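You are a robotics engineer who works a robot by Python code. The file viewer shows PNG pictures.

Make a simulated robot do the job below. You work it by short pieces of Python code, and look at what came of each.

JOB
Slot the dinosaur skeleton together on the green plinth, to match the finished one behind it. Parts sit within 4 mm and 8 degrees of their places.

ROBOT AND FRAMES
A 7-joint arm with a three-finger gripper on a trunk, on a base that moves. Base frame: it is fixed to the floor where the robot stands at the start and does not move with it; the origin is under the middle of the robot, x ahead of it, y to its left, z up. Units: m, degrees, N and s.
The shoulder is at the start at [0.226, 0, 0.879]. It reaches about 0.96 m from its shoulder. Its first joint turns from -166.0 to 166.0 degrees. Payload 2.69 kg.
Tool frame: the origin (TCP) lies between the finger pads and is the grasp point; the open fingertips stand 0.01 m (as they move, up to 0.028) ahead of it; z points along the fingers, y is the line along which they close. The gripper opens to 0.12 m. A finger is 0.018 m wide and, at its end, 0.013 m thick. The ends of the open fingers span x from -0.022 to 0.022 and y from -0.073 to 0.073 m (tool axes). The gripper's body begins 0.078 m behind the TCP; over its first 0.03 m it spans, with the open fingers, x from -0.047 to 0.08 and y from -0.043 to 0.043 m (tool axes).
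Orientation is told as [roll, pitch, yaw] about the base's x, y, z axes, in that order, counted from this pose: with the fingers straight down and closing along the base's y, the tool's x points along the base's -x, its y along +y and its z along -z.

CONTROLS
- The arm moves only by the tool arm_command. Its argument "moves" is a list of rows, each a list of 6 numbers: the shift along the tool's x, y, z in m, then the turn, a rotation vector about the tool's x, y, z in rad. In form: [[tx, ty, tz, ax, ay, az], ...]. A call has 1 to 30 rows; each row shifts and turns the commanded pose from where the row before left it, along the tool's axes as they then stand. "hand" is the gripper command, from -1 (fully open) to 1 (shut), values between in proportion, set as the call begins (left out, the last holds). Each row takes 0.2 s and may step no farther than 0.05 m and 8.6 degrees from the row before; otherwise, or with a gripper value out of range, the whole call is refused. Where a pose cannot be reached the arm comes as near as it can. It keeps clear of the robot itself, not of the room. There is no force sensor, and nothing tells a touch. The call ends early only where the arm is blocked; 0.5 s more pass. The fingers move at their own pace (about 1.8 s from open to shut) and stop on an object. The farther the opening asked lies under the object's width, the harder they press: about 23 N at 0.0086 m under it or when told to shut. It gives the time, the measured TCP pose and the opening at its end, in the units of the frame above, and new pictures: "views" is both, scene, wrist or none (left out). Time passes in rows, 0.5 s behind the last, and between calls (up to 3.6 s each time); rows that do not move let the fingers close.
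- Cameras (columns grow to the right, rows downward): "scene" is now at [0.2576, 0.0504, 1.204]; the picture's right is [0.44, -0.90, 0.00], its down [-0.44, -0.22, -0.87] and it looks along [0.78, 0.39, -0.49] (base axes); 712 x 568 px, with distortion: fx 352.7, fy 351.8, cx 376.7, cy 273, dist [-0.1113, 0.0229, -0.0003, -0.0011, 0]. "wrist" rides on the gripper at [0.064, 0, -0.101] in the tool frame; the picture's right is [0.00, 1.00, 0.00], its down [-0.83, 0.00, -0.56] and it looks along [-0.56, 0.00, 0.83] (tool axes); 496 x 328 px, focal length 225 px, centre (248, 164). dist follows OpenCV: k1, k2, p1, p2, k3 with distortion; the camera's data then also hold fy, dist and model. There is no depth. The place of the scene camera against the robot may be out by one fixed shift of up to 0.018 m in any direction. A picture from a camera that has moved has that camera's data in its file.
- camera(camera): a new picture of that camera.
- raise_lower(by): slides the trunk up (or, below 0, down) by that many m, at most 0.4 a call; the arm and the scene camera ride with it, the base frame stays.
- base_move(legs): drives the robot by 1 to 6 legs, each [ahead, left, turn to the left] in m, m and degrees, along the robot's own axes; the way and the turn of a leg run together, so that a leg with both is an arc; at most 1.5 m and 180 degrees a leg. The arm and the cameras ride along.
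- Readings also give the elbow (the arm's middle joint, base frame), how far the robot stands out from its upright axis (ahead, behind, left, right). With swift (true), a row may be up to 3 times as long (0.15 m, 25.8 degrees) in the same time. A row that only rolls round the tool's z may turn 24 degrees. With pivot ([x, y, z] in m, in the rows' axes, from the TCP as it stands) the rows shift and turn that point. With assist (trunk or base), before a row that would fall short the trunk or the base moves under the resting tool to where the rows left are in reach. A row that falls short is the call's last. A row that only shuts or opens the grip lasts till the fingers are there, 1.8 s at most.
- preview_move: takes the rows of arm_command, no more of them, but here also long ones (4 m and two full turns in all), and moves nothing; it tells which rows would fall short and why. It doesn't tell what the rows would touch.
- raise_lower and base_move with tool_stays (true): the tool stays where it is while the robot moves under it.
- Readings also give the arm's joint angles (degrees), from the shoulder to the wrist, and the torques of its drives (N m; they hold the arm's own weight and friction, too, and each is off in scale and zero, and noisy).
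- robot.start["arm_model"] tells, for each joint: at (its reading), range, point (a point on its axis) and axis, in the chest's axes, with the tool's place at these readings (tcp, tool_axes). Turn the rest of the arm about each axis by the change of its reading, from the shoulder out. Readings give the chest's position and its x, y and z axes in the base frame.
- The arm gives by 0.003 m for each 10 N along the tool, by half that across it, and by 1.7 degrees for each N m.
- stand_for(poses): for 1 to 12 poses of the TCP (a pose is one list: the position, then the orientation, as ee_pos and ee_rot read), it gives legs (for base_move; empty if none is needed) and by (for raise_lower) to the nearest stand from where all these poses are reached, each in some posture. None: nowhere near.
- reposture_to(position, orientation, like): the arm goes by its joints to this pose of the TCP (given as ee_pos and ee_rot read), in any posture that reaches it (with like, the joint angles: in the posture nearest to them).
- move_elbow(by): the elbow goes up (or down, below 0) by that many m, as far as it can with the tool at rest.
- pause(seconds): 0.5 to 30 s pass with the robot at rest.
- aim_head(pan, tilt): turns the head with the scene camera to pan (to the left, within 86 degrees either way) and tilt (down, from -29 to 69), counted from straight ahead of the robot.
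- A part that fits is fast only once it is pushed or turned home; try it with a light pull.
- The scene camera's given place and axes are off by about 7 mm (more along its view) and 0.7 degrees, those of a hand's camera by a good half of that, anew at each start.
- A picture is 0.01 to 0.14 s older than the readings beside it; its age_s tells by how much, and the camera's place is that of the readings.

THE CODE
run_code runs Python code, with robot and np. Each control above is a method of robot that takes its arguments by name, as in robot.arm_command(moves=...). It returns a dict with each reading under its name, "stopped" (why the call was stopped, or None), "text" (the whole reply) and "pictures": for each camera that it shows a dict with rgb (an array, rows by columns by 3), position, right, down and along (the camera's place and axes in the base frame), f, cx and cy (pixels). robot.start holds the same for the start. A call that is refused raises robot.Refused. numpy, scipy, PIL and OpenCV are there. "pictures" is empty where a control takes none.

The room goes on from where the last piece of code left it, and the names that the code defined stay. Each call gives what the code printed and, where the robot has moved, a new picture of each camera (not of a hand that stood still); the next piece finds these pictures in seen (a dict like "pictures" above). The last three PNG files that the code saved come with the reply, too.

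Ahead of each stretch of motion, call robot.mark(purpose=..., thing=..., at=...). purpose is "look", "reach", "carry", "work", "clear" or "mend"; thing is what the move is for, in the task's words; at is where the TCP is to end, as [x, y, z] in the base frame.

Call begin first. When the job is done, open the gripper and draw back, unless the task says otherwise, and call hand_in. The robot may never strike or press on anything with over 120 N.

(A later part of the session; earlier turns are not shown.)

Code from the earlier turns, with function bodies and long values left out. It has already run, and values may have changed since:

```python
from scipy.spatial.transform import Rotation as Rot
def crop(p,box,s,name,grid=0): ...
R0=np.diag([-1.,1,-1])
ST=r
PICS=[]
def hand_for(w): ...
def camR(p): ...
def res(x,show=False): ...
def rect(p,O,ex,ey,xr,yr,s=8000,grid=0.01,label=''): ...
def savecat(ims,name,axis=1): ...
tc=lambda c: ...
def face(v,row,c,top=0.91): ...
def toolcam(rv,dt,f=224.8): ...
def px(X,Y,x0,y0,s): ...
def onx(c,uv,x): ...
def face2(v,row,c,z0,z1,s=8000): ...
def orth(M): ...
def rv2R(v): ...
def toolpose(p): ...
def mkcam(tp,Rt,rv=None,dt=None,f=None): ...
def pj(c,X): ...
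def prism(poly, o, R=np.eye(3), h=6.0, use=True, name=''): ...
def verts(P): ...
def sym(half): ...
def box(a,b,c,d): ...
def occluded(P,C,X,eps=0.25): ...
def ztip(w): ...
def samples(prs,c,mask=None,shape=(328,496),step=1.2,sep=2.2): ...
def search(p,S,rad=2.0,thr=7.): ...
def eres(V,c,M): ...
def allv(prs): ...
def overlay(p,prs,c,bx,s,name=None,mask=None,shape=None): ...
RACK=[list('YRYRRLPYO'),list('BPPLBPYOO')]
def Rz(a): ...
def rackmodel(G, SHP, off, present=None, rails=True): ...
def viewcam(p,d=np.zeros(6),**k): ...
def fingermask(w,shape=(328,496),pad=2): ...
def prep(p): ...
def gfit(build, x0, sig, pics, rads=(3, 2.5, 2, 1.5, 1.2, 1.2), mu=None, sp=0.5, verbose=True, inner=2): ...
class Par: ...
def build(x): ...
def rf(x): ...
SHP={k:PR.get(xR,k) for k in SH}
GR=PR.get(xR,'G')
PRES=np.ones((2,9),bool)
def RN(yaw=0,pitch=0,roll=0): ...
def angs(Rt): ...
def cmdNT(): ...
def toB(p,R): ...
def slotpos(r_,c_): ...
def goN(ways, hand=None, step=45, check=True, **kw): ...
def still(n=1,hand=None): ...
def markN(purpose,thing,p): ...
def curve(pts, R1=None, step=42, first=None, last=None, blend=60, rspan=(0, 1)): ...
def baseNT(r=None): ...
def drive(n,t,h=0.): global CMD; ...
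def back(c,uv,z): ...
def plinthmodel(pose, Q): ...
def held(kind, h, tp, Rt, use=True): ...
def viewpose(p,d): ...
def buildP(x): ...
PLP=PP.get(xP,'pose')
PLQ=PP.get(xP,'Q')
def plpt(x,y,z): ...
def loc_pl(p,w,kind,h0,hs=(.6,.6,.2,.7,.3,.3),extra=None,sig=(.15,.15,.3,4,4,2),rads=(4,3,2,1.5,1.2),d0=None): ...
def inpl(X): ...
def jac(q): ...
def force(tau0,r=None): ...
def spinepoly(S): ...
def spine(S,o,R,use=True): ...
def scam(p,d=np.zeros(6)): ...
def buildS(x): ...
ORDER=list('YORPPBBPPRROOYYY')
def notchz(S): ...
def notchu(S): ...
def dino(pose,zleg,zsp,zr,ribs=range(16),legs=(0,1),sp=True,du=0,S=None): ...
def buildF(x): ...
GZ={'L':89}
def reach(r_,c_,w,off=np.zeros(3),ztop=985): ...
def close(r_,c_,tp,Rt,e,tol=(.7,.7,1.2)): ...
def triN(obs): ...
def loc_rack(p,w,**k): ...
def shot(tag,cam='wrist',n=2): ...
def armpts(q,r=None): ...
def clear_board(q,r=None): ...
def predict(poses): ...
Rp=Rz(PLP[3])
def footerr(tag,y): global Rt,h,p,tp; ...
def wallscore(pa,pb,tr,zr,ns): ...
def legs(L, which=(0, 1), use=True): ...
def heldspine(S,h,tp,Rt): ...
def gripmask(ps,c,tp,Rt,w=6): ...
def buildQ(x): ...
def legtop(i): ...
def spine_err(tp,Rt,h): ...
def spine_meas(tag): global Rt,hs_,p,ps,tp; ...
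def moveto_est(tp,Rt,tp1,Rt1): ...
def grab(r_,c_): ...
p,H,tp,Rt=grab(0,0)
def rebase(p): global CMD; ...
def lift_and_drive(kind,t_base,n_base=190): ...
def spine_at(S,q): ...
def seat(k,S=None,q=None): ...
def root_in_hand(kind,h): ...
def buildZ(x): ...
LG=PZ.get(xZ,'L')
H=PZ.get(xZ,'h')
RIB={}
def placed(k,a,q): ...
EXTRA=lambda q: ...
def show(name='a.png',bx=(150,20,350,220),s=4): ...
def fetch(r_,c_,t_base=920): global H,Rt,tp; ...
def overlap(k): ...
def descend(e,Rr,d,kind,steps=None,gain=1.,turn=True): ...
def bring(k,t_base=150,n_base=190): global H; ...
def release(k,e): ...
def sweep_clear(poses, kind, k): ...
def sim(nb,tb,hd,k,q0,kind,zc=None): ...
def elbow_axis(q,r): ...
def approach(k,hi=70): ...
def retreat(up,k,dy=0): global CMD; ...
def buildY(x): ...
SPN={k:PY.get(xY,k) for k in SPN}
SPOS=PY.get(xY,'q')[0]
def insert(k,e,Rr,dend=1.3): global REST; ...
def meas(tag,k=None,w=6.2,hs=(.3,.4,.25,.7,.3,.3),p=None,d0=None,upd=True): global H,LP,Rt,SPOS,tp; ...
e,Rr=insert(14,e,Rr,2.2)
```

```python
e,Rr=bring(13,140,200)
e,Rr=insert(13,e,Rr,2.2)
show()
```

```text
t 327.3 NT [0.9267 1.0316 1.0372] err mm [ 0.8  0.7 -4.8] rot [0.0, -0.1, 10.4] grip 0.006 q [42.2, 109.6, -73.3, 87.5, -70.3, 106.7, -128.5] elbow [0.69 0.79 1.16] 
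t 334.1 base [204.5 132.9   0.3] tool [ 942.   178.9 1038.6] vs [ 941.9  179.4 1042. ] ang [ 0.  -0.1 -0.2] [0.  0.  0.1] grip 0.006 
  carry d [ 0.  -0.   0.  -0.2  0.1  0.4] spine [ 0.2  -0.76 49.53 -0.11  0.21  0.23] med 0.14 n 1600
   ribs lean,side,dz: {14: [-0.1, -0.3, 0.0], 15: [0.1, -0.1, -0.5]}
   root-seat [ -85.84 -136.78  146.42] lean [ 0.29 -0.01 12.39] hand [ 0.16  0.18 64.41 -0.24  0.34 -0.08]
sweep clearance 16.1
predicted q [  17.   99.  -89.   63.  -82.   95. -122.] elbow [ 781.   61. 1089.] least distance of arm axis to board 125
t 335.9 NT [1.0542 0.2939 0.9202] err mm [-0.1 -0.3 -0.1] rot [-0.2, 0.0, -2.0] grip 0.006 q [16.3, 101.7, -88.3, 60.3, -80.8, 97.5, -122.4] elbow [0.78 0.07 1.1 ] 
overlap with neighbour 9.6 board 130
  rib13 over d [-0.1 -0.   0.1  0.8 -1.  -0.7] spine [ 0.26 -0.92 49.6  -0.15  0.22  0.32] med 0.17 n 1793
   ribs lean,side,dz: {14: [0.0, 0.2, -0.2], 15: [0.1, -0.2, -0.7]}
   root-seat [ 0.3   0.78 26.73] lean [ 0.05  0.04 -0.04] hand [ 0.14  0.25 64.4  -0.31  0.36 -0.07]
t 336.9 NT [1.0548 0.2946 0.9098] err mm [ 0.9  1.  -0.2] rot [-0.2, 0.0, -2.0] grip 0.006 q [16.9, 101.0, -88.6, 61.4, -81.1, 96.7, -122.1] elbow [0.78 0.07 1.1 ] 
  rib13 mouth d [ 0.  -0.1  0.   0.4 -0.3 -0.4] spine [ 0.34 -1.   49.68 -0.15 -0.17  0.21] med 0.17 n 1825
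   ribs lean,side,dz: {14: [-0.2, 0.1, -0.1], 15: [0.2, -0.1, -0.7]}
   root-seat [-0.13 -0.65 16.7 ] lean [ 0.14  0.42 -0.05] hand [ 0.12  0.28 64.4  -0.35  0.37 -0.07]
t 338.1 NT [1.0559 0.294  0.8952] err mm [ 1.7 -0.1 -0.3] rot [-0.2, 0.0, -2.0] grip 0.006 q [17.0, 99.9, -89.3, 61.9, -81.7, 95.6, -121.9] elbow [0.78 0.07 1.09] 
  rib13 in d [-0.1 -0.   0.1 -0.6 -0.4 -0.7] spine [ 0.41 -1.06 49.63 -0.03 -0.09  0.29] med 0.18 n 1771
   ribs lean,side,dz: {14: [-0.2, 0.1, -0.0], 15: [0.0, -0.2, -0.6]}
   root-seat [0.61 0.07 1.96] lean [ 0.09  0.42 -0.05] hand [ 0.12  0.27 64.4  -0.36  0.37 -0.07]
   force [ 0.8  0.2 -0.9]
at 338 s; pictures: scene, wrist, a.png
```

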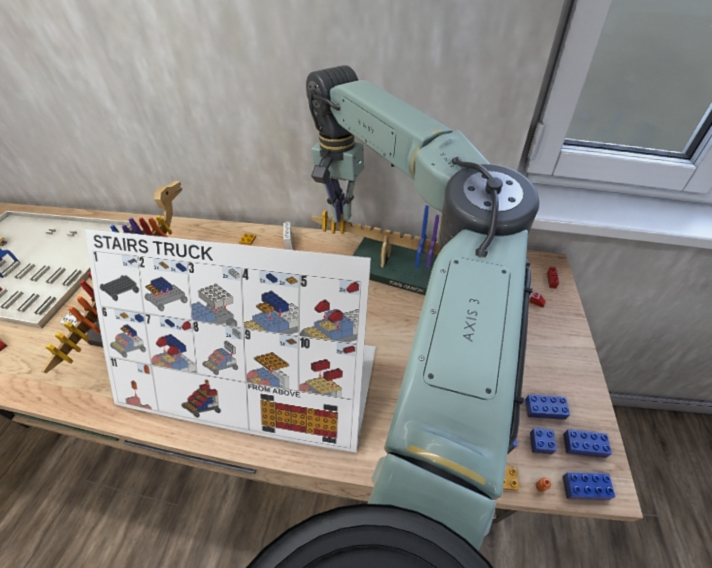

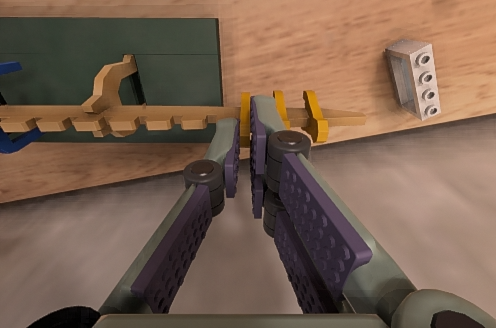

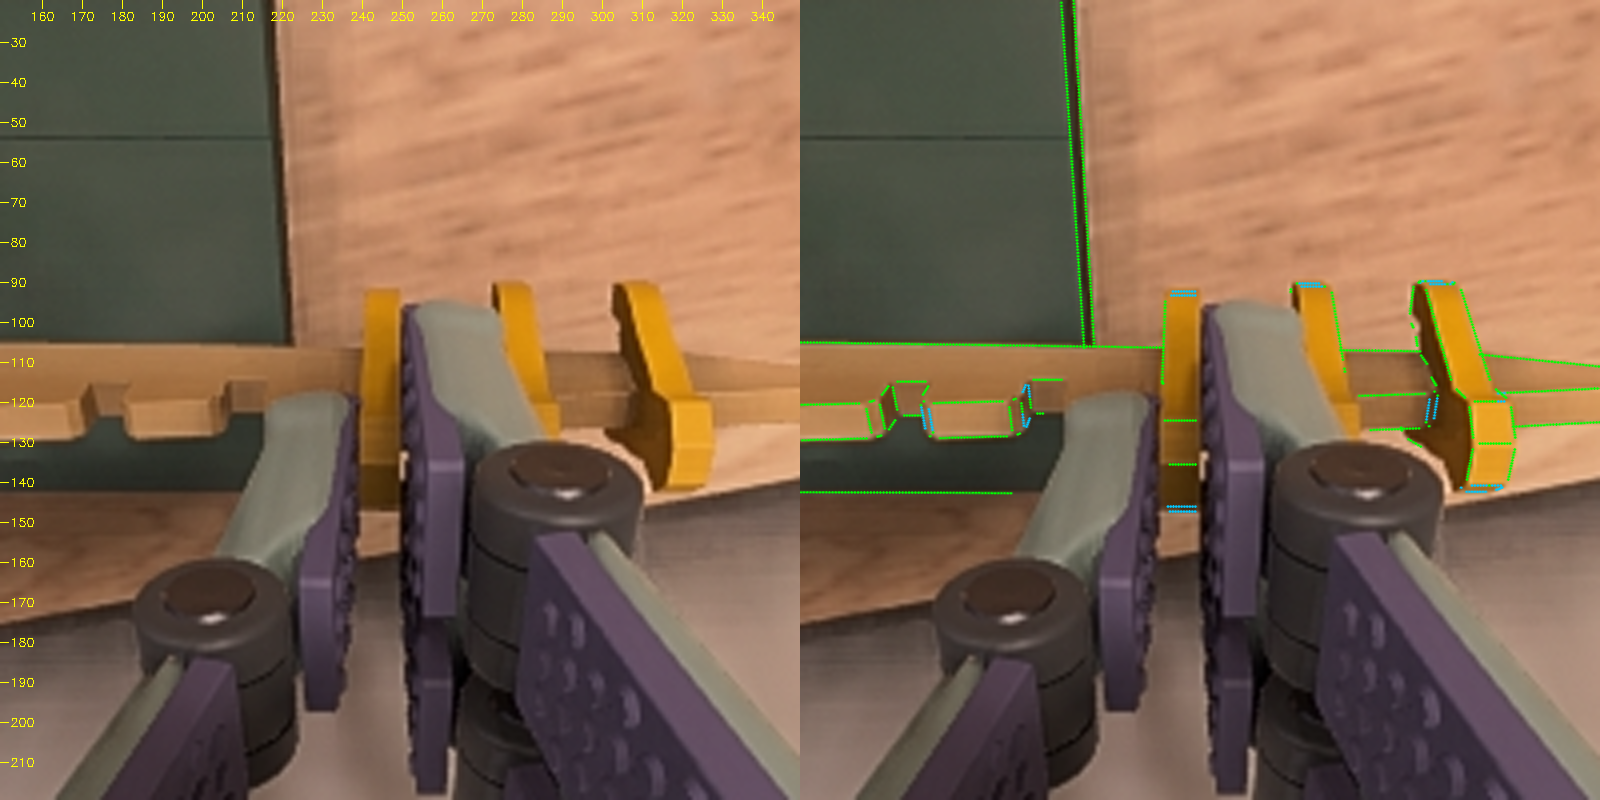

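```python
release(13,e)
print(RACK)
fetch(1,7,950)
```

```text
t 338.8 NT [1.056  0.2941 0.8956] err mm [ 1.9 -0.1  0.1] rot [-0.1, 0.1, -2.0] grip 0.0102 q [17.1, 99.9, -89.1, 61.9, -81.6, 95.5, -121.9] elbow [0.78 0.07 1.09] 
  rib13 open d [-0.  -0.1  0.1 -0.2 -0.6 -1. ] spine [ 0.49 -1.06 49.63 -0.04 -0.19  0.3 ] med 0.16 n 1838
   ribs lean,side,dz: {0: [-0.0, -0.0, -0.0], 1: [0.0, -0.0, 0.0], 2: [0.0, -0.0, 0.0], 3: [0.0, -0.0, -0.0], 4: [-0.3, 0.2, -0.0], 5: [-0.2, 0.1, -0.2], 13: [-0.2, 0.2, 0.1], 14: [0.0, -0.0, 0.0], 15: [0.0, 0.4, -0.7]}
   blade off centre -0.15
predicted q [  38.  111.  -73.   86.  -69.  107. -122.] elbow [ 714.  -44. 1168.] least distance of arm axis to board 127
t 341.3 NT [0.9386 0.2146 1.0478] err mm [-0.9  1.3 -2.2] rot [-0.1, -0.2, 6.3] grip 0.0102 q [38.1, 111.2, -73.6, 86.3, -69.2, 106.6, -121.1] elbow [ 0.71 -0.04  1.17] 
  after 13 d [ 0.  -0.1 -0.1  0.8 -0.7  0.5] spine [ 0.41 -0.86 49.61 -0.09  0.21  0.27] med 0.15 n 1622
   ribs lean,side,dz: {0: [-0.1, -0.3, -0.3], 1: [0.1, -0.3, 0.0], 2: [0.1, -0.1, 0.0], 3: [0.0, -0.3, -0.1], 4: [-0.1, -0.2, -0.3], 5: [-0.2, -0.1, -0.4], 13: [-0.1, 0.1, 0.0], 14: [-0.0, -0.1, 0.1], 15: [-0.0, 0.1, -0.5]}
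[['Y', 'R', 'Y', 'R', 'R', 'L', 'P', 'Y', 'O'], ['B', 'P', 'P', 'L', 'B', 'P', 'Y', 'O', 'O']]
t 347.9 base [196.1 952.   -0.3] tool [ 930.5 1024.6 1048.4] vs [ 930.1 1022.2 1050. ] ang [-0.1 -0.1 -5.2] [ 0.    0.   -4.85] grip 0.0102 
predicted q [  11.  100.  -91.   91.  -80.   89. -101.] elbow [ 776.  915. 1091.] least distance of arm axis to board 234
t 350.4 NT [0.8803 1.2619 0.8511] err mm [ 2.6 -0.2 -2.6] rot [-0.3, 0.0, 10.1] grip 0.0219 q [10.3, 99.6, -91.3, 90.0, -80.5, 88.9, -100.7] elbow [0.78 0.92 1.09] 
rack fit d [ 0.17  0.22 -0.08  0.95  1.32 -1.95] n 2103 med 0.2
part in tool [ 2.7  -1.16 89.  ] [-0.07  0.05 -0.25]
t 351.1 NT [0.8761 1.2618 0.8428] err mm [ 1.2  0.9 -0.5] rot [-0.2, -0.1, 10.2] grip 0.0219 q [10.7, 99.0, -91.8, 91.1, -81.1, 88.1, -100.0] elbow [0.78 0.92 1.08] 
t 352.1 NT [0.8761 1.2619 0.8428] err mm [ 1.2  1.  -0.5] rot [-0.2, -0.1, 10.2] grip 0.0061 q [10.7, 99.0, -91.8, 91.1, -81.1, 88.1, -100.0] elbow [0.78 0.92 1.08] 
in hand [-0.53 -0.56 80.35  0.16 -0.09 -0.46] shift in rack [-0.04 -0.22 -0.02 -0.13 -0.13  0.16] med 0.19 grip 0.0061
at 352 s; pictures: scene, wrist, c.png, a.png, b.png
```

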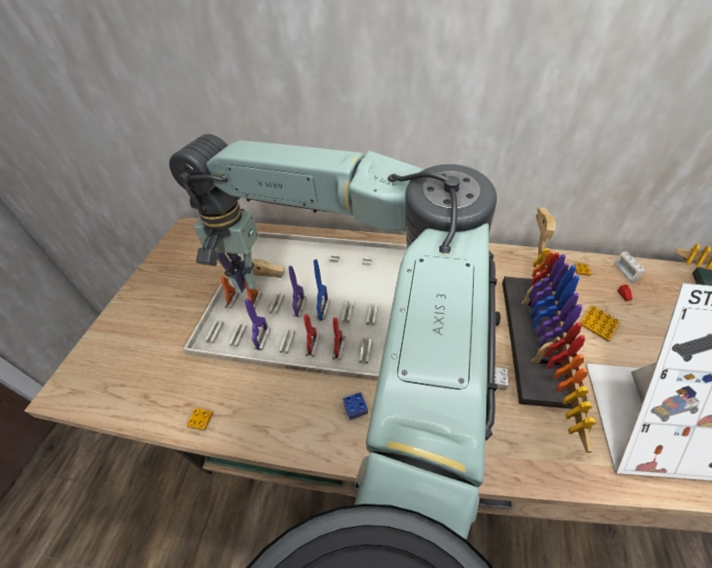

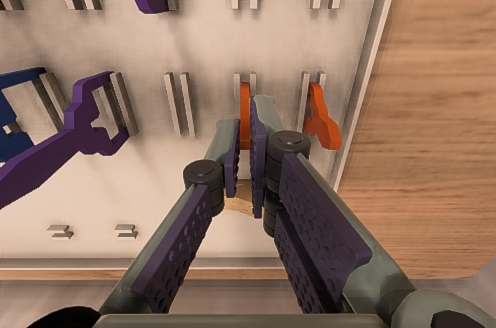

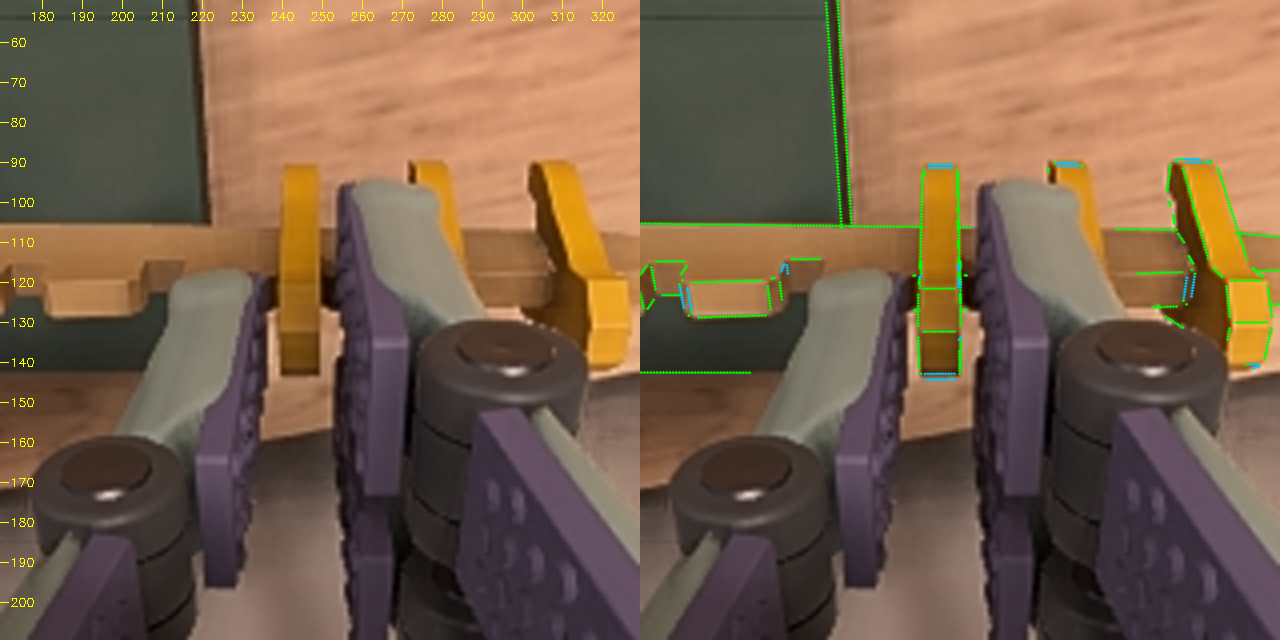

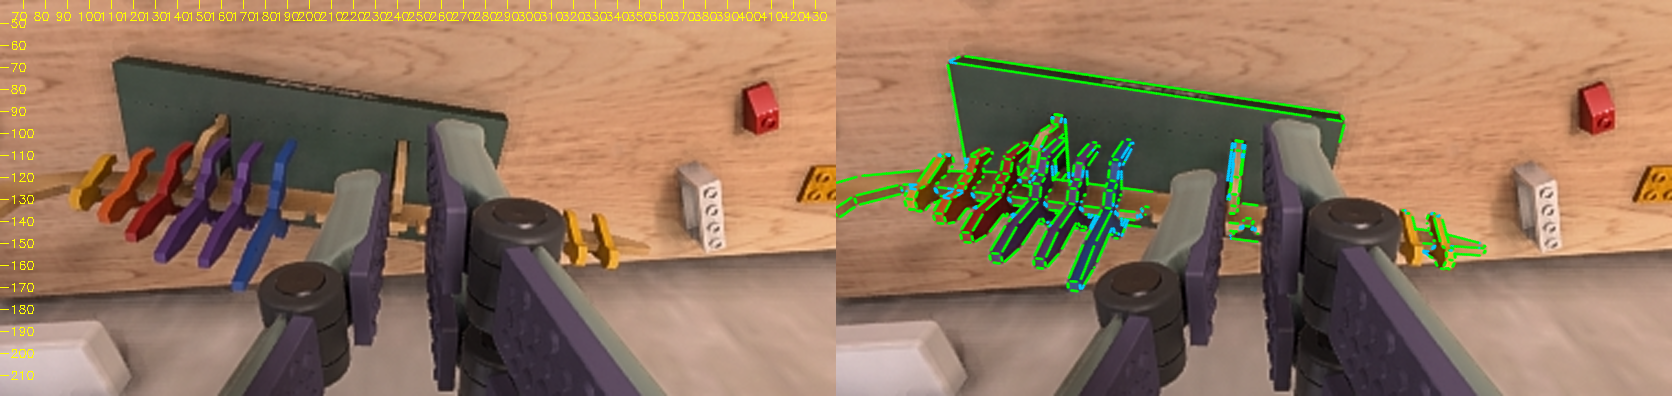

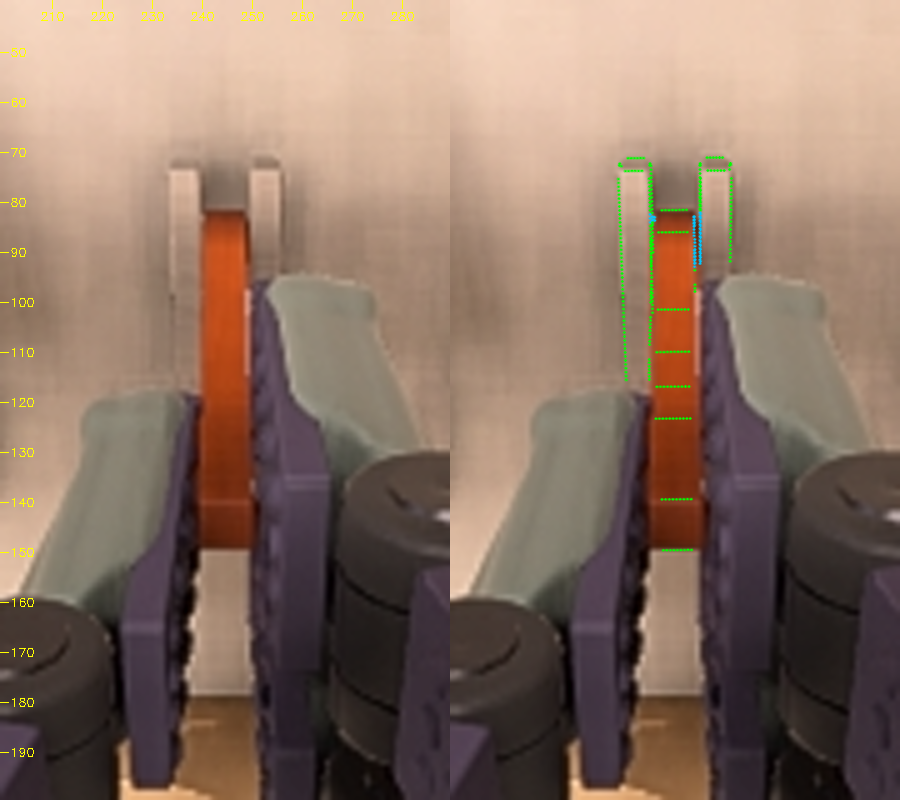

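```python
e,Rr=bring(12,140,200)
e,Rr=insert(12,e,Rr,2.2)
show()
```

```text
t 355.0 NT [0.9376 0.9932 1.0576] err mm [ 1.6 -3.7  1. ] rot [-0.2, -0.1, 10.2] grip 0.0061 q [40.3, 110.5, -71.9, 84.4, -70.3, 108.9, -129.6] elbow [0.69 0.76 1.17] 
t 361.8 base [187.4 131.2  -0.8] tool [ 930.7  165.2 1058.9] vs [ 929.1  167.9 1056.6] ang [ 0.  -0.2 -0.9] [-0.    0.   -0.48] grip 0.0061 
  carry d [ 0.   0.  -0.1  0.   0.3 -0.5] spine [ 0.29 -0.81 49.57 -0.07  0.16  0.26] med 0.15 n 1380
   ribs lean,side,dz: {13: [0.3, -0.1, -0.2], 14: [-0.1, -0.3, -0.1]}
   root-seat [ -92.46 -131.15  156.07] lean [ 0.06 -0.42 11.99] hand [-0.54  0.07 80.35 -0.07 -0.09 -0.47]
sweep clearance 16.0
predicted q [  16.  100.  -88.   59.  -83.   97. -125.] elbow [ 763.   56. 1090.] least distance of arm axis to board 125
t 363.5 NT [1.0486 0.2733 0.926 ] err mm [-0.5  0.5 -3.3] rot [0.1, 0.1, -2.0] grip 0.0061 q [15.3, 101.6, -87.2, 57.7, -81.4, 98.5, -125.1] elbow [0.76 0.06 1.11] 
overlap with neighbour 1.7 board 132
  rib12 over d [ 0.  -0.  -0.   0.7  0.7 -0.6] spine [ 0.34 -0.9  49.56 -0.02  0.27  0.3 ] med 0.15 n 1959
   ribs lean,side,dz: {13: [-0.0, 0.1, -0.3], 14: [-0.1, -0.4, -0.1]}
   root-seat [-0.41 -0.42 24.01] lean [ 0.03 -0.29  0.27] hand [-0.52 -0.12 80.36  0.12 -0.11 -0.48]
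t 364.5 NT [1.0504 0.2733 0.9211] err mm [ 1.   0.2 -0.7] rot [0.1, 0.1, -2.0] grip 0.0061 q [15.1, 101.2, -87.5, 57.5, -81.7, 98.1, -125.3] elbow [0.76 0.06 1.1 ] 
  rib12 mouth d [ 0.1  0.2  0.1  1.4 -0.2 -1.5] spine [ 0.5  -0.95 49.45 -0.09  0.43  0.36] med 0.16 n 2398
   ribs lean,side,dz: {13: [-0.1, 0.1, -0.3], 14: [-0.1, -0.3, -0.2]}
   root-seat [ 0.99 -0.18 19.12] lean [ 0.11 -0.28  0.26] hand [-0.51 -0.04 80.37  0.06 -0.13 -0.48]
t 365.7 NT [1.0493 0.2719 0.9028] err mm [ 0.6 -1.5 -2.1] rot [0.1, 0.1, -2.1] grip 0.0061 q [15.9, 99.9, -88.1, 59.2, -82.3, 96.6, -124.6] elbow [0.76 0.05 1.09] 
  rib12 in d [-0.1 -0.1  0.1  0.  -1.2 -1.4] spine [ 0.27 -2.08 49.64 -0.13 -0.13  0.09] med 0.17 n 1987
   ribs lean,side,dz: {13: [-0.1, 0.1, -0.2], 14: [-0.0, -0.4, -0.7]}
   root-seat [-0.08  0.01  1.14] lean [ 0.06 -0.06  0.62] hand [-0.52  0.   80.36  0.03 -0.12 -0.49]
   force [-0.2  0.   0.1]
at 366 s; pictures: scene, wrist, a.png
```

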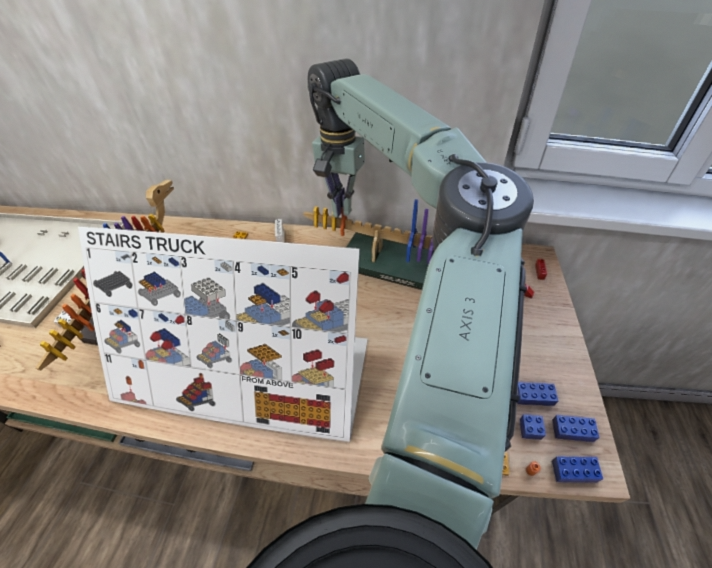

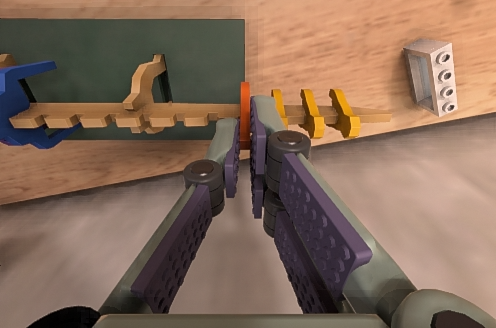

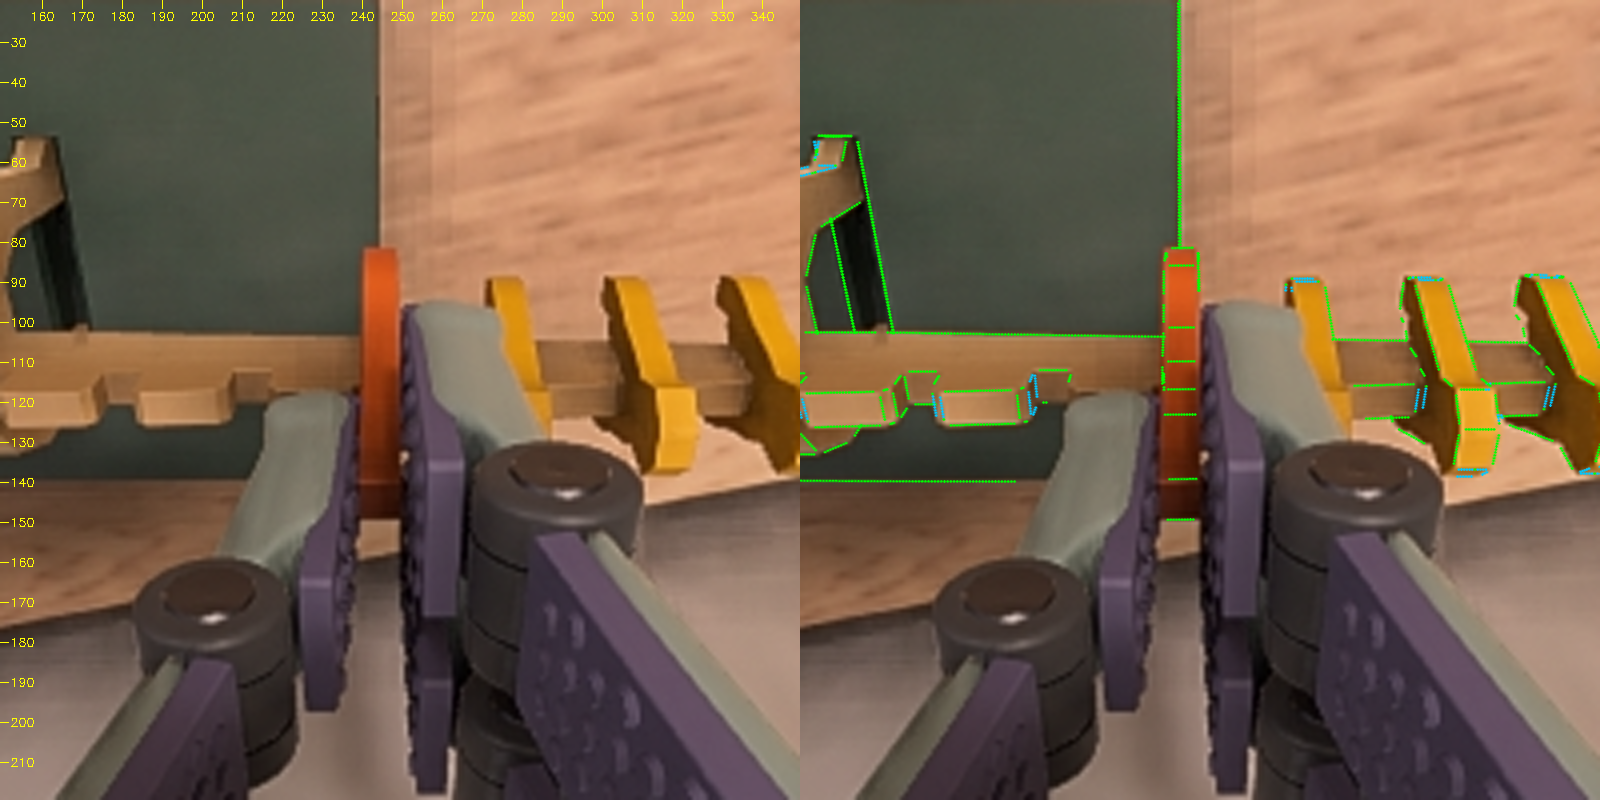

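```python
release(12,e)
fetch(1,8,985)
```

```text
t 366.4 NT [1.0492 0.2725 0.9049] err mm [ 0.5 -0.9  0. ] rot [0.1, 0.1, -1.9] grip 0.0101 q [15.9, 100.0, -88.0, 59.1, -82.3, 96.7, -124.6] elbow [0.76 0.06 1.09] 
  rib12 open d [-0.1 -0.1  0.1 -0.1  0.5 -1.3] spine [ 0.13 -1.09 49.6  -0.09 -0.22 -0.02] med 0.17 n 2051
   ribs lean,side,dz: {0: [0.0, -0.0, -0.0], 1: [0.0, -0.0, 0.0], 2: [0.0, 0.0, 0.0], 3: [-0.0, -0.0, -0.0], 4: [-0.2, 0.1, -0.1], 5: [-0.4, -0.3, -0.4], 12: [-0.1, -0.1, -0.2], 13: [-0.0, 0.2, -0.2], 14: [-0.0, -0.3, -0.6], 15: [0.1, -0.2, -1.0]}
   blade off centre 1.26
predicted q [  36.  111.  -73.   86.  -70.  108. -121.] elbow [ 700.  -48. 1165.] least distance of arm axis to board 127
t 368.7 NT [0.9226 0.2115 1.049 ] err mm [ 0.3  0.5 -1. ] rot [0.2, -0.5, 6.3] grip 0.0101 q [36.1, 110.7, -72.9, 86.3, -69.7, 107.0, -120.4] elbow [ 0.7  -0.05  1.17] 
  after 12 d [ 0.  -0.   0.   0.2  0.6  0.6] spine [-0.02 -0.89 49.59 -0.06  0.2  -0.11] med 0.14 n 1425
   ribs lean,side,dz: {0: [-0.1, -0.1, -0.3], 1: [0.0, 0.1, 0.1], 2: [0.1, 0.0, -0.1], 3: [-0.1, -0.1, -0.3], 4: [-0.2, -0.2, -0.3], 5: [-0.5, -0.3, -0.2], 12: [-0.1, -0.1, -0.1], 13: [-0.0, 0.1, -0.1], 14: [-0.0, -0.1, -0.3], 15: [0.1, -0.1, -0.5]}
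t 375.5 base [196.8 976.    0.3] tool [ 923.8 1073.2 1048.9] vs [ 926.  1073.3 1050. ] ang [ 0.  -0.1 -3.1] [-0.    0.   -2.76] grip 0.0101 
predicted q [   8.   99.  -91.   87.  -81.   90. -101.] elbow [ 776.  964. 1086.] least distance of arm axis to board 263
t 378.2 NT [0.8797 1.3129 0.8533] err mm [ 2.1  1.5 -0.4] rot [-0.2, 0.1, 10.2] grip 0.0221 q [7.4, 99.1, -91.0, 86.3, -80.8, 89.8, -100.7] elbow [0.78 0.97 1.09] 
rack fit d [ 0.09  0.   -0.15  1.21  1.46 -0.71] n 1564 med 0.17
part in tool [ 1.29 -1.6  90.87] [-0.02  0.18 -0.23]
t 379.0 NT [0.8766 1.31   0.8406] err mm [ 0.6  0.3 -0.8] rot [-0.2, 0.2, 10.4] grip 0.0221 q [7.9, 98.3, -91.7, 87.4, -81.5, 88.9, -100.3] elbow [0.78 0.96 1.08] 
t 379.9 NT [0.8785 1.3107 0.8412] err mm [ 2.4  0.9 -0.2] rot [-0.2, 0.2, 10.4] grip 0.0061 q [7.8, 98.3, -91.7, 87.2, -81.5, 88.9, -100.4] elbow [0.78 0.97 1.08] 
in hand [-0.51  4.68 79.77  0.23 -0.17  0.02] shift in rack [-0.04  0.15  0.   -0.14 -0.01 -0.06] med 0.22 grip 0.0061
at 380 s; pictures: scene, wrist, c.png, a.png, b.png
```

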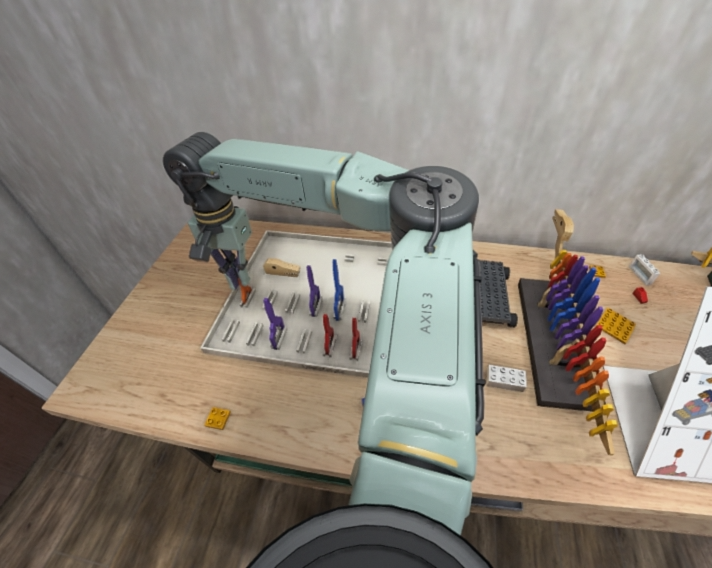

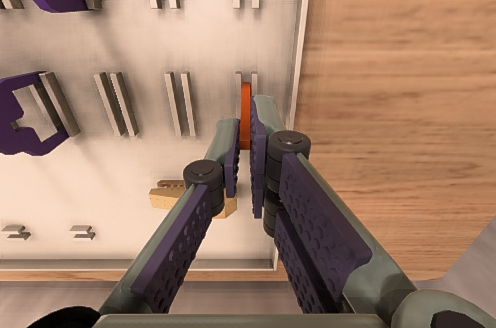

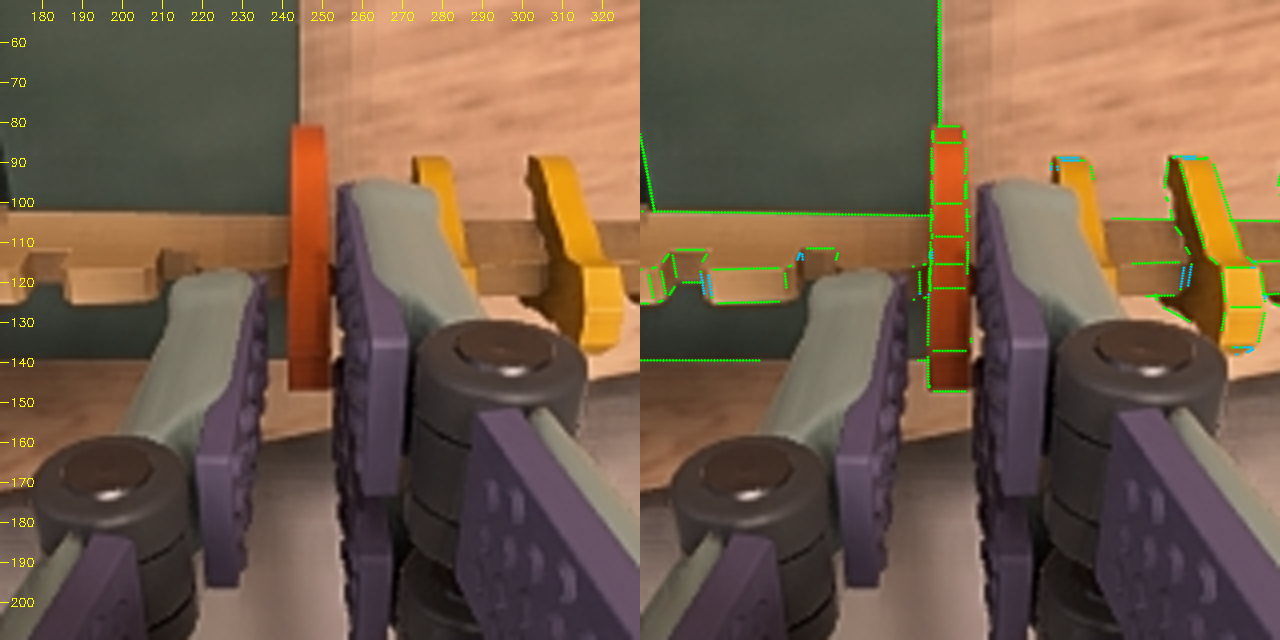

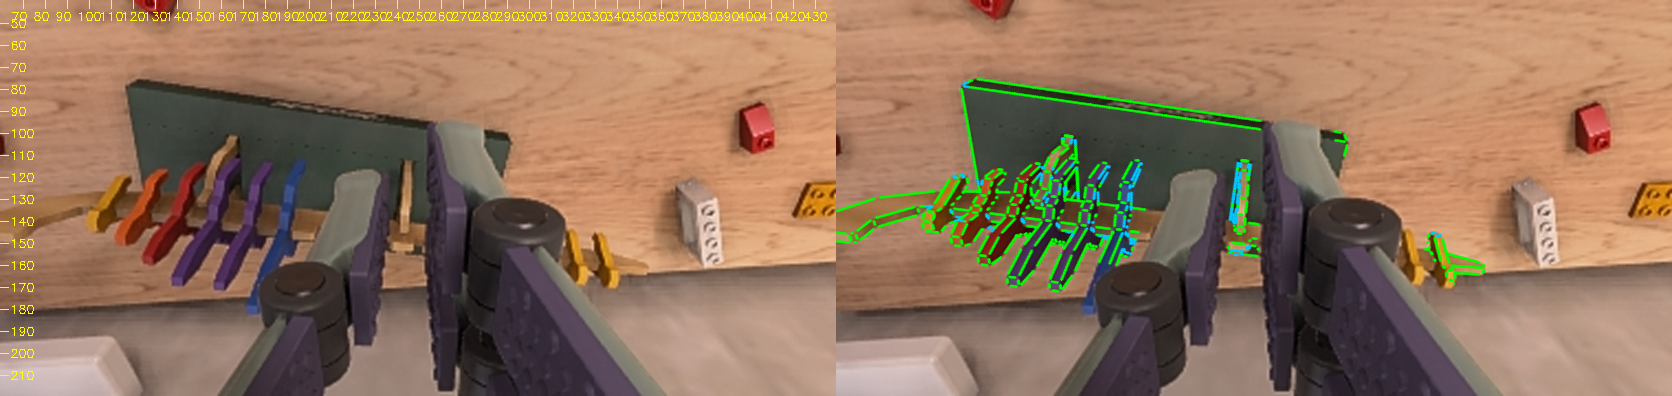

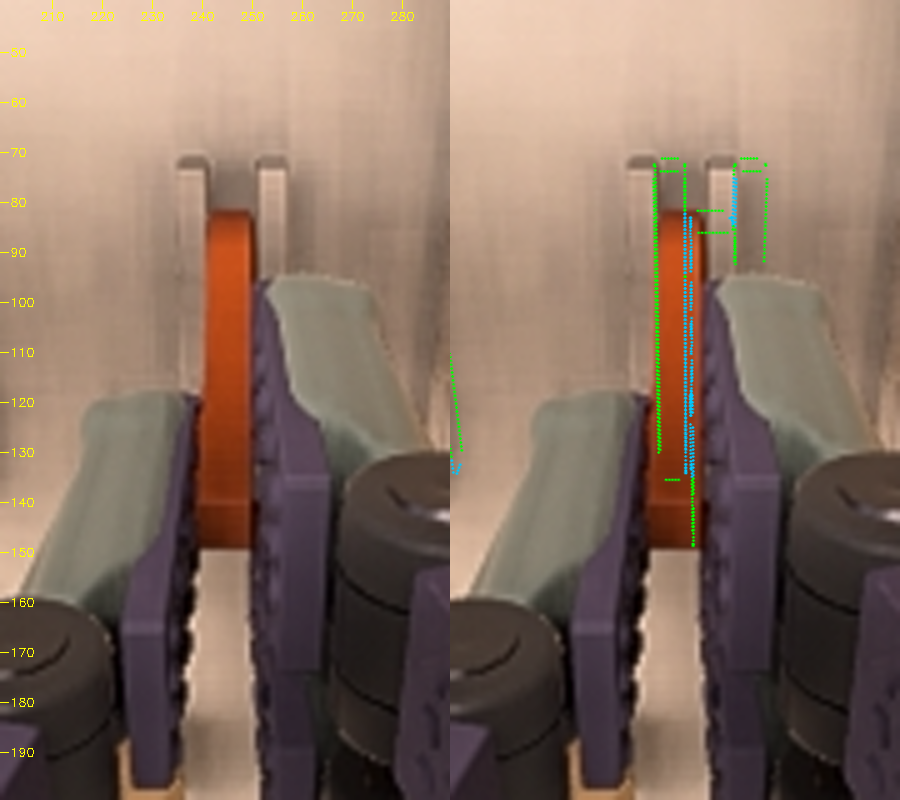

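```python
def fit_held(p,r_,c_):
    k=RACK[r_][c_];prs=rackmodel(GR,SHP,np.zeros((2,9,3)),PRES)
    def b(x):
        tp,Rt=viewpose(p,x[:6]);P=prism(sym(SHP[k]),slotpos(r_,c_)+x[6:9],Rz(GR[3])@rv2R(x[9:]),5.9);return [(prs+[P],mkcam(tp,Rt))]
    tp0,Rt0=toolpose(p);e=Rt0.T@(slotpos(r_,c_)-tp0)
    best=None
    for d in (np.zeros(3),Rt0@[0,e[1],0],Rt0@(e-[0,0,GZ[k]])):
        x0=np.zeros(12);x0[3:6]=d
        x,sd=gfit(b,x0,[.15,.15,.3,4,4,3,.7,.4,.3,1,.5,.5],[p],rads=(4,3,2.5,2,1.5,1.2,1.2),mu=np.zeros(12),verbose=False)
        rr=gfit.last['rr'];sc=(np.abs(rr)<.5).sum()
        if best is None or sc>best[0]: best=(sc,x,np.median(np.abs(rr)))
    x=best[1];tp,Rt=viewpose(p,x[:6]);P=b(x)[0][0][-1];p['B']=b(x)[0]
    h=np.r_[Rt.T@(P['o']-tp),np.degrees(Rot.from_matrix(Rt.T@P['R']@R0.T).as_rotvec())]
    print('in hand',h.round(2),'shift in rack',x[6:].round(2),'d',x[:6].round(1),'med',best[2].round(2),'inl',best[0],'grip',ST['grip_width']);return p,h,tp,Rt
def grab(r_,c_):
    still(2,hand=1.0)
    p=shot('held %d%d'%(r_,c_));PRES[r_,c_]=False;p['mask']=fingermask(6.2,pad=1)
    return fit_held(p,r_,c_)
print(type(PICS), list(PICS)[-6:] if isinstance(PICS,dict) else [q.get('tag') for q in PICS[-6:]])
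p=PICS['held 18'] if isinstance(PICS,dict) else [q for q in PICS if q.get('tag')=='held 18'][-1]
p,H,tp,Rt=fit_held(p,1,8)
savecat([crop(p,(200,40,290,200),5,'b.png',10),overlay(p,*p['B'],(200,40,290,200),5,mask=p['mask'])],'b.png')
```

```text
<class 'list'> ['rib12 in', 'rib12 open', 'after 12', 'at rack', 'pre', 'held 18']
in hand [-0.25  0.19 79.45  0.01 -0.32 -0.38] shift in rack [ 0.06 -0.21 -0.01  0.03 -0.12  0.14] d [ 0.2 -0.  -0.1  1.5  2.3 -1.2] med 0.16 inl 1379 grip 0.0061
at 380 s; pictures: b.png
```

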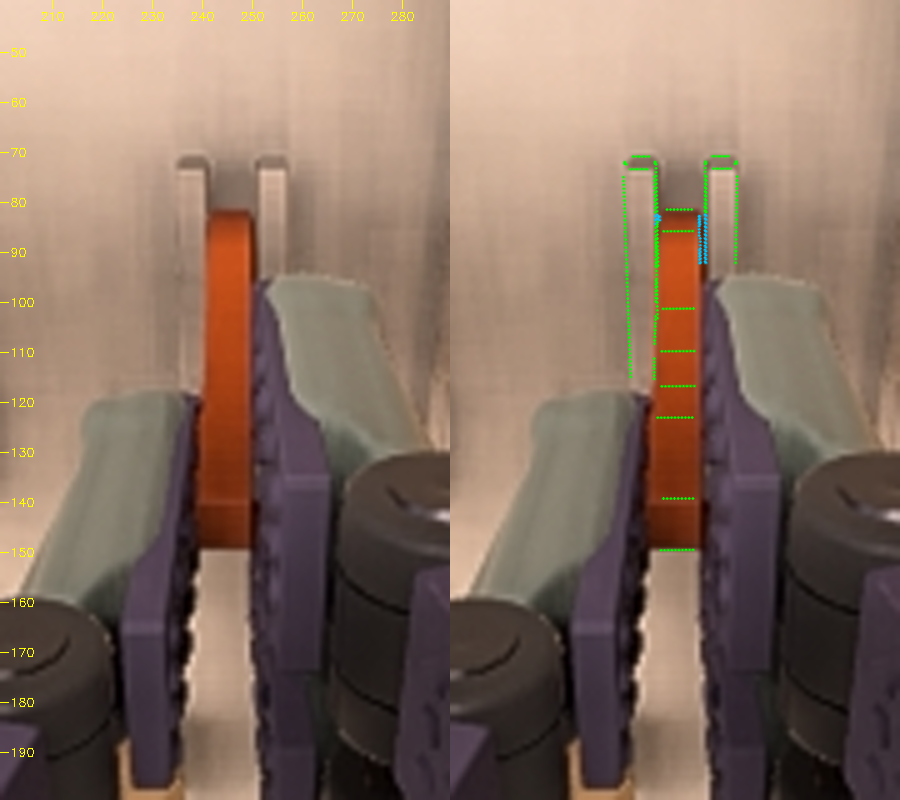

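```python
e,Rr=bring(11,140,200)
e,Rr=insert(11,e,Rr,2.2)
show()
```

```text
t 383.0 NT [0.9391 1.0213 1.0542] err mm [ 2.3  0.4 -2.4] rot [-0.1, 0.1, 10.4] grip 0.0061 q [40.1, 109.3, -71.4, 83.4, -71.8, 109.7, -130.0] elbow [0.7  0.79 1.16] 
t 389.8 base [187.2 154.5  -0.9] tool [ 934.9  181.2 1054.6] vs [ 931.2  182.7 1056.6] ang [-0.1  0.  -1.4] [ 0.    0.   -1.12] grip 0.0061 
  carry d [ 0.   0.   0.1  0.1  0.6 -0.8] spine [-0.13 -0.93 49.54 -0.04 -0.   -0.09] med 0.13 n 1496
   ribs lean,side,dz: {12: [-0.1, -0.1, -0.0], 13: [0.3, -0.1, -0.1]}
   root-seat [-93.73 -91.66 153.38] lean [ 0.24 -0.37 11.78] hand [-0.29  0.25 79.45 -0.24 -0.32 -0.39]
sweep clearance 16.0
predicted q [  22.   99.  -86.   64.  -84.   98. -126.] elbow [ 754.   42. 1086.] least distance of arm axis to board 131
t 391.7 NT [1.0439 0.2487 0.928 ] err mm [-1.1 -2.2 -1.3] rot [0.1, 0.0, -2.0] grip 0.0061 q [21.6, 100.9, -85.1, 62.1, -82.4, 99.3, -126.8] elbow [0.75 0.04 1.1 ] 
overlap with neighbour 14.3 board 139
  rib11 over d [ 0.   0.   0.1  0.4 -0.8 -1.4] spine [-0.01 -0.98 49.51 -0.09 -0.1  -0.07] med 0.16 n 2108
   ribs lean,side,dz: {12: [0.4, -0.2, -0.3], 13: [0.1, -0.2, -0.5]}
   root-seat [-0.89 -2.75 26.02] lean [ 0.45 -0.17  0.65] hand [-0.22  0.26 79.45 -0.26 -0.32 -0.4 ]
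t 392.7 NT [1.046  0.2532 0.9181] err mm [-0.   0.1 -1.6] rot [0.1, 0.1, -2.0] grip 0.0061 q [21.0, 100.2, -85.6, 61.9, -82.9, 98.6, -126.7] elbow [0.75 0.05 1.09] 
  rib11 mouth d [ 0.1  0.2  0.1 -0.3 -0.8 -1.2] spine [ 0.04 -0.95 49.54 -0.01  0.1  -0.05] med 0.17 n 2561
   ribs lean,side,dz: {12: [-0.4, -0.0, -0.4], 13: [0.1, -0.3, -0.7]}
   root-seat [ 0.22  1.27 16.12] lean [ 0.41 -0.12  0.64] hand [-0.19  0.25 79.45 -0.26 -0.29 -0.43]
t 393.1 NT [1.0449 0.2506 0.918 ] err mm [-0.7 -1.5 -0.6] rot [0.1, 0.0, -2.0] grip 0.0061 q [21.4, 100.2, -85.6, 62.3, -82.9, 98.6, -126.6] elbow [0.76 0.05 1.1 ] 
  rib11 mouth2 d [0.  0.  0.1 1.1 0.5 0.3] spine [ 0.   -0.88 49.58 -0.03 -0.08 -0.06] med 0.16 n 2147
   ribs lean,side,dz: {12: [-0.4, -0.2, -0.3], 13: [-0.1, -0.3, -0.9]}
   root-seat [-0.41 -0.15 16.06] lean [ 0.36 -0.22  0.66] hand [-0.16  0.27 79.44 -0.26 -0.27 -0.45]
t 394.2 NT [1.0448 0.2525 0.9049] err mm [-1.2  0.4  0.2] rot [0.1, 0.1, -2.0] grip 0.0061 q [21.7, 99.2, -86.2, 63.1, -83.4, 97.5, -126.2] elbow [0.75 0.04 1.09] 
  rib11 in d [ 0.   0.   0.   1.3 -1.4 -1.9] spine [ 0.01 -1.17 49.52 -0.02  0.07  0.02] med 0.16 n 2130
   ribs lean,side,dz: {12: [0.1, -0.6, 0.0], 13: [0.1, -0.6, -0.4]}
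   root-seat [ 0.   -0.05  2.49] lean [ 0.46 -0.25  0.5 ] hand [-0.15  0.28 79.43 -0.26 -0.25 -0.46]
   force [-0.9 -0.8  1.6]
at 394 s; pictures: scene, wrist, a.png
```

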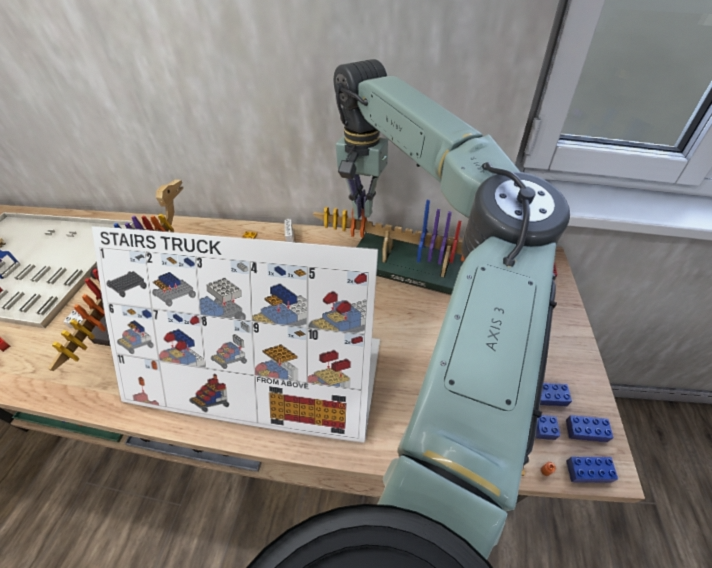

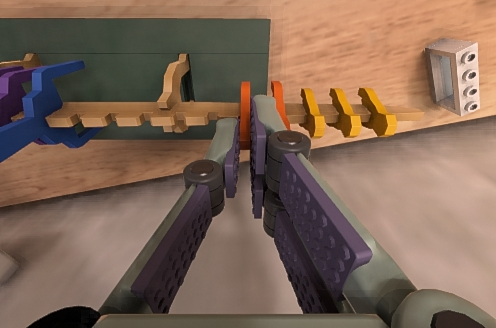

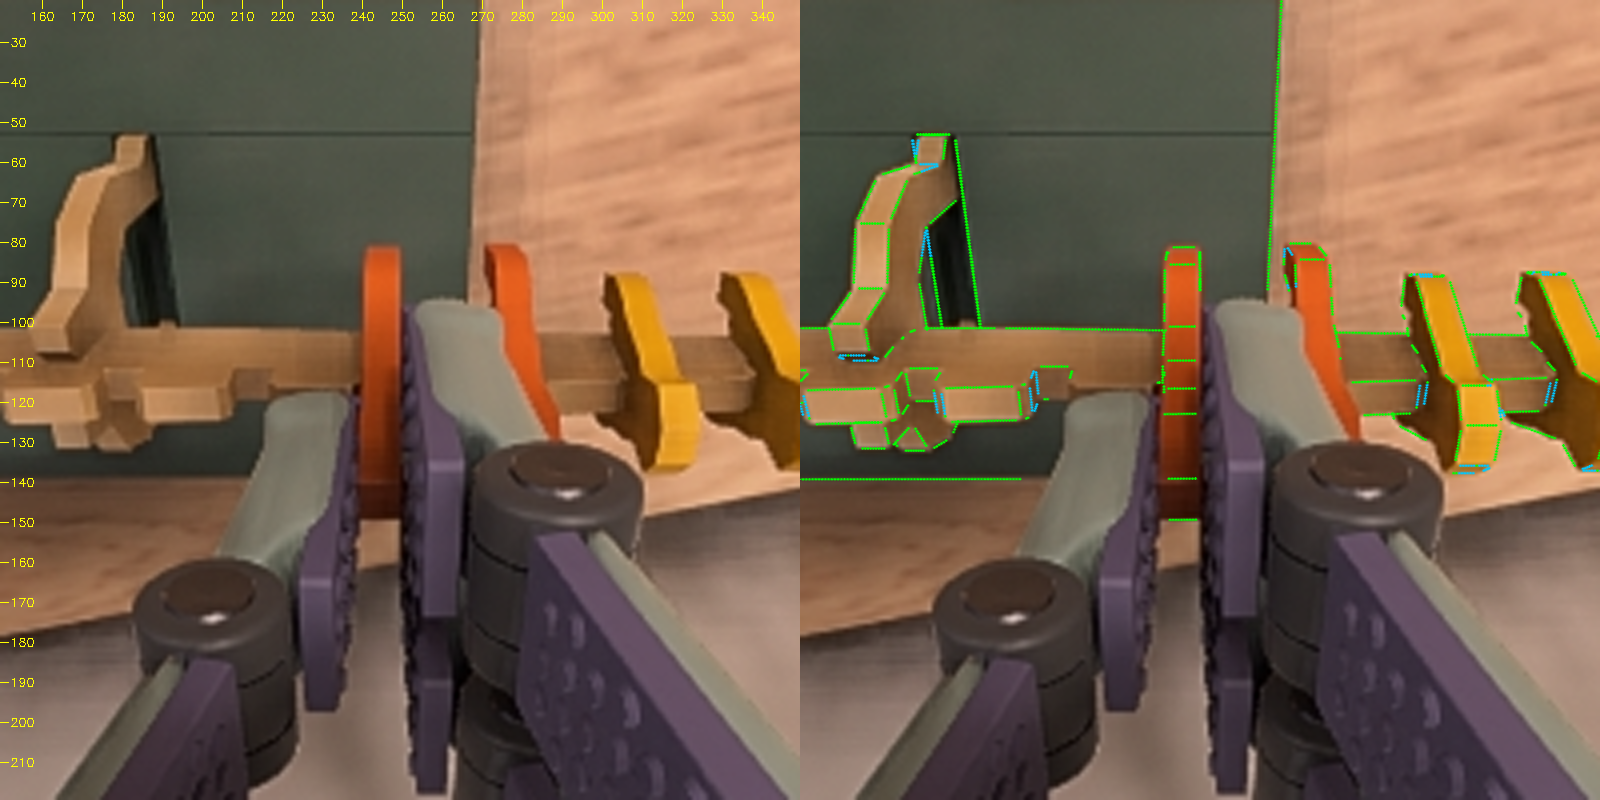

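```python
release(11,e)
fetch(0,3,930)
```

```text
t 395.0 NT [1.0449 0.2528 0.9046] err mm [-1.   0.7 -0.1] rot [0.1, 0.1, -2.0] grip 0.0098 q [21.6, 99.1, -86.2, 63.0, -83.4, 97.5, -126.3] elbow [0.75 0.04 1.09] 
  rib11 open d [ 0.   0.1  0.1  1.3 -1.3 -1.9] spine [ 0.13 -0.99 49.44 -0.05  0.11  0.09] med 0.15 n 2217
   ribs lean,side,dz: {0: [-0.0, -0.0, -0.0], 1: [-0.0, -0.0, 0.0], 2: [0.0, 0.0, 0.0], 3: [0.0, 0.0, -0.0], 4: [0.5, -0.1, -0.2], 5: [-0.2, -0.1, -0.4], 11: [0.0, -0.0, 0.0], 12: [0.3, -0.6, 0.2], 13: [0.2, -0.8, -0.3], 14: [0.1, -0.2, -0.4], 15: [0.1, -0.3, -0.6]}
   blade off centre 0.21
predicted q [  36.  110.  -72.   85.  -71.  108. -121.] elbow [ 702.  -24. 1161.] least distance of arm axis to board 132
t 397.3 NT [0.9208 0.2363 1.0492] err mm [-1.4  2.  -0.8] rot [-0.1, -0.4, 6.4] grip 0.0098 q [35.4, 110.0, -72.2, 86.0, -70.6, 108.0, -120.0] elbow [ 0.7  -0.02  1.16] 
  after 11 d [ 0.  -0.  -0.   0.4 -1.  -0.8] spine [ 0.12 -1.14 49.52 -0.14  0.18  0.04] med 0.13 n 1460
   ribs lean,side,dz: {0: [-0.0, -0.2, -0.3], 1: [0.2, -0.1, 0.1], 2: [0.2, -0.1, 0.1], 3: [0.2, -0.0, -0.3], 4: [0.0, -0.2, -0.3], 5: [0.1, 0.1, -0.3], 11: [0.0, -0.0, 0.0], 12: [0.1, -0.3, 0.1], 13: [0.1, -0.4, -0.2], 14: [0.1, -0.1, -0.2], 15: [0.1, -0.2, -0.3]}
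t 403.6 base [197.9 936.1  -0.4] tool [ 928.7 1029.1 1049.6] vs [ 929.1 1026.  1050. ] ang [-0.  -0.1 -3.7] [-0.    0.   -3.58] grip 0.0098 
predicted q [ 43.  99. -82. 124. -78.  92. -99.] elbow [ 701.  716. 1088.] least distance of arm axis to board 145
t 405.6 NT [0.7917 1.0651 0.872 ] err mm [-0.8 -0.2 -1.2] rot [0.0, 0.1, 10.2] grip 0.022 q [42.9, 98.3, -81.5, 123.8, -78.3, 92.5, -98.5] elbow [0.71 0.72 1.08] 
rack fit d [ 0.12 -0.03 -0.06 -0.13  0.04 -3.33] n 3154 med 0.12
part in tool [ -1.55  -0.11 110.26] [-0.06  0.13 -0.18]
t 406.3 NT [0.7948 1.0646 0.8609] err mm [ 1.  -0.5 -0. ] rot [0.0, 0.1, 10.2] grip 0.022 q [42.9, 97.6, -83.0, 123.8, -79.7, 91.7, -98.7] elbow [0.7  0.72 1.08] 
t 407.5 NT [0.7948 1.0646 0.861 ] err mm [ 1.  -0.5  0.1] rot [0.0, 0.1, 10.2] grip 0.006 q [42.9, 97.5, -82.9, 123.8, -79.7, 91.7, -98.7] elbow [0.7  0.72 1.08] 
in hand [ 1.13 -0.17 99.13  0.22 -0.07 -0.2 ] shift in rack [ 0.05  0.02  0.01 -0.22  0.01 -0.01] d [ 0.  -0.1 -0.1  0.7  0.8 -1.8] med 0.12 inl 3210 grip 0.006
at 408 s; pictures: scene, wrist, c.png, a.png, b.png
```

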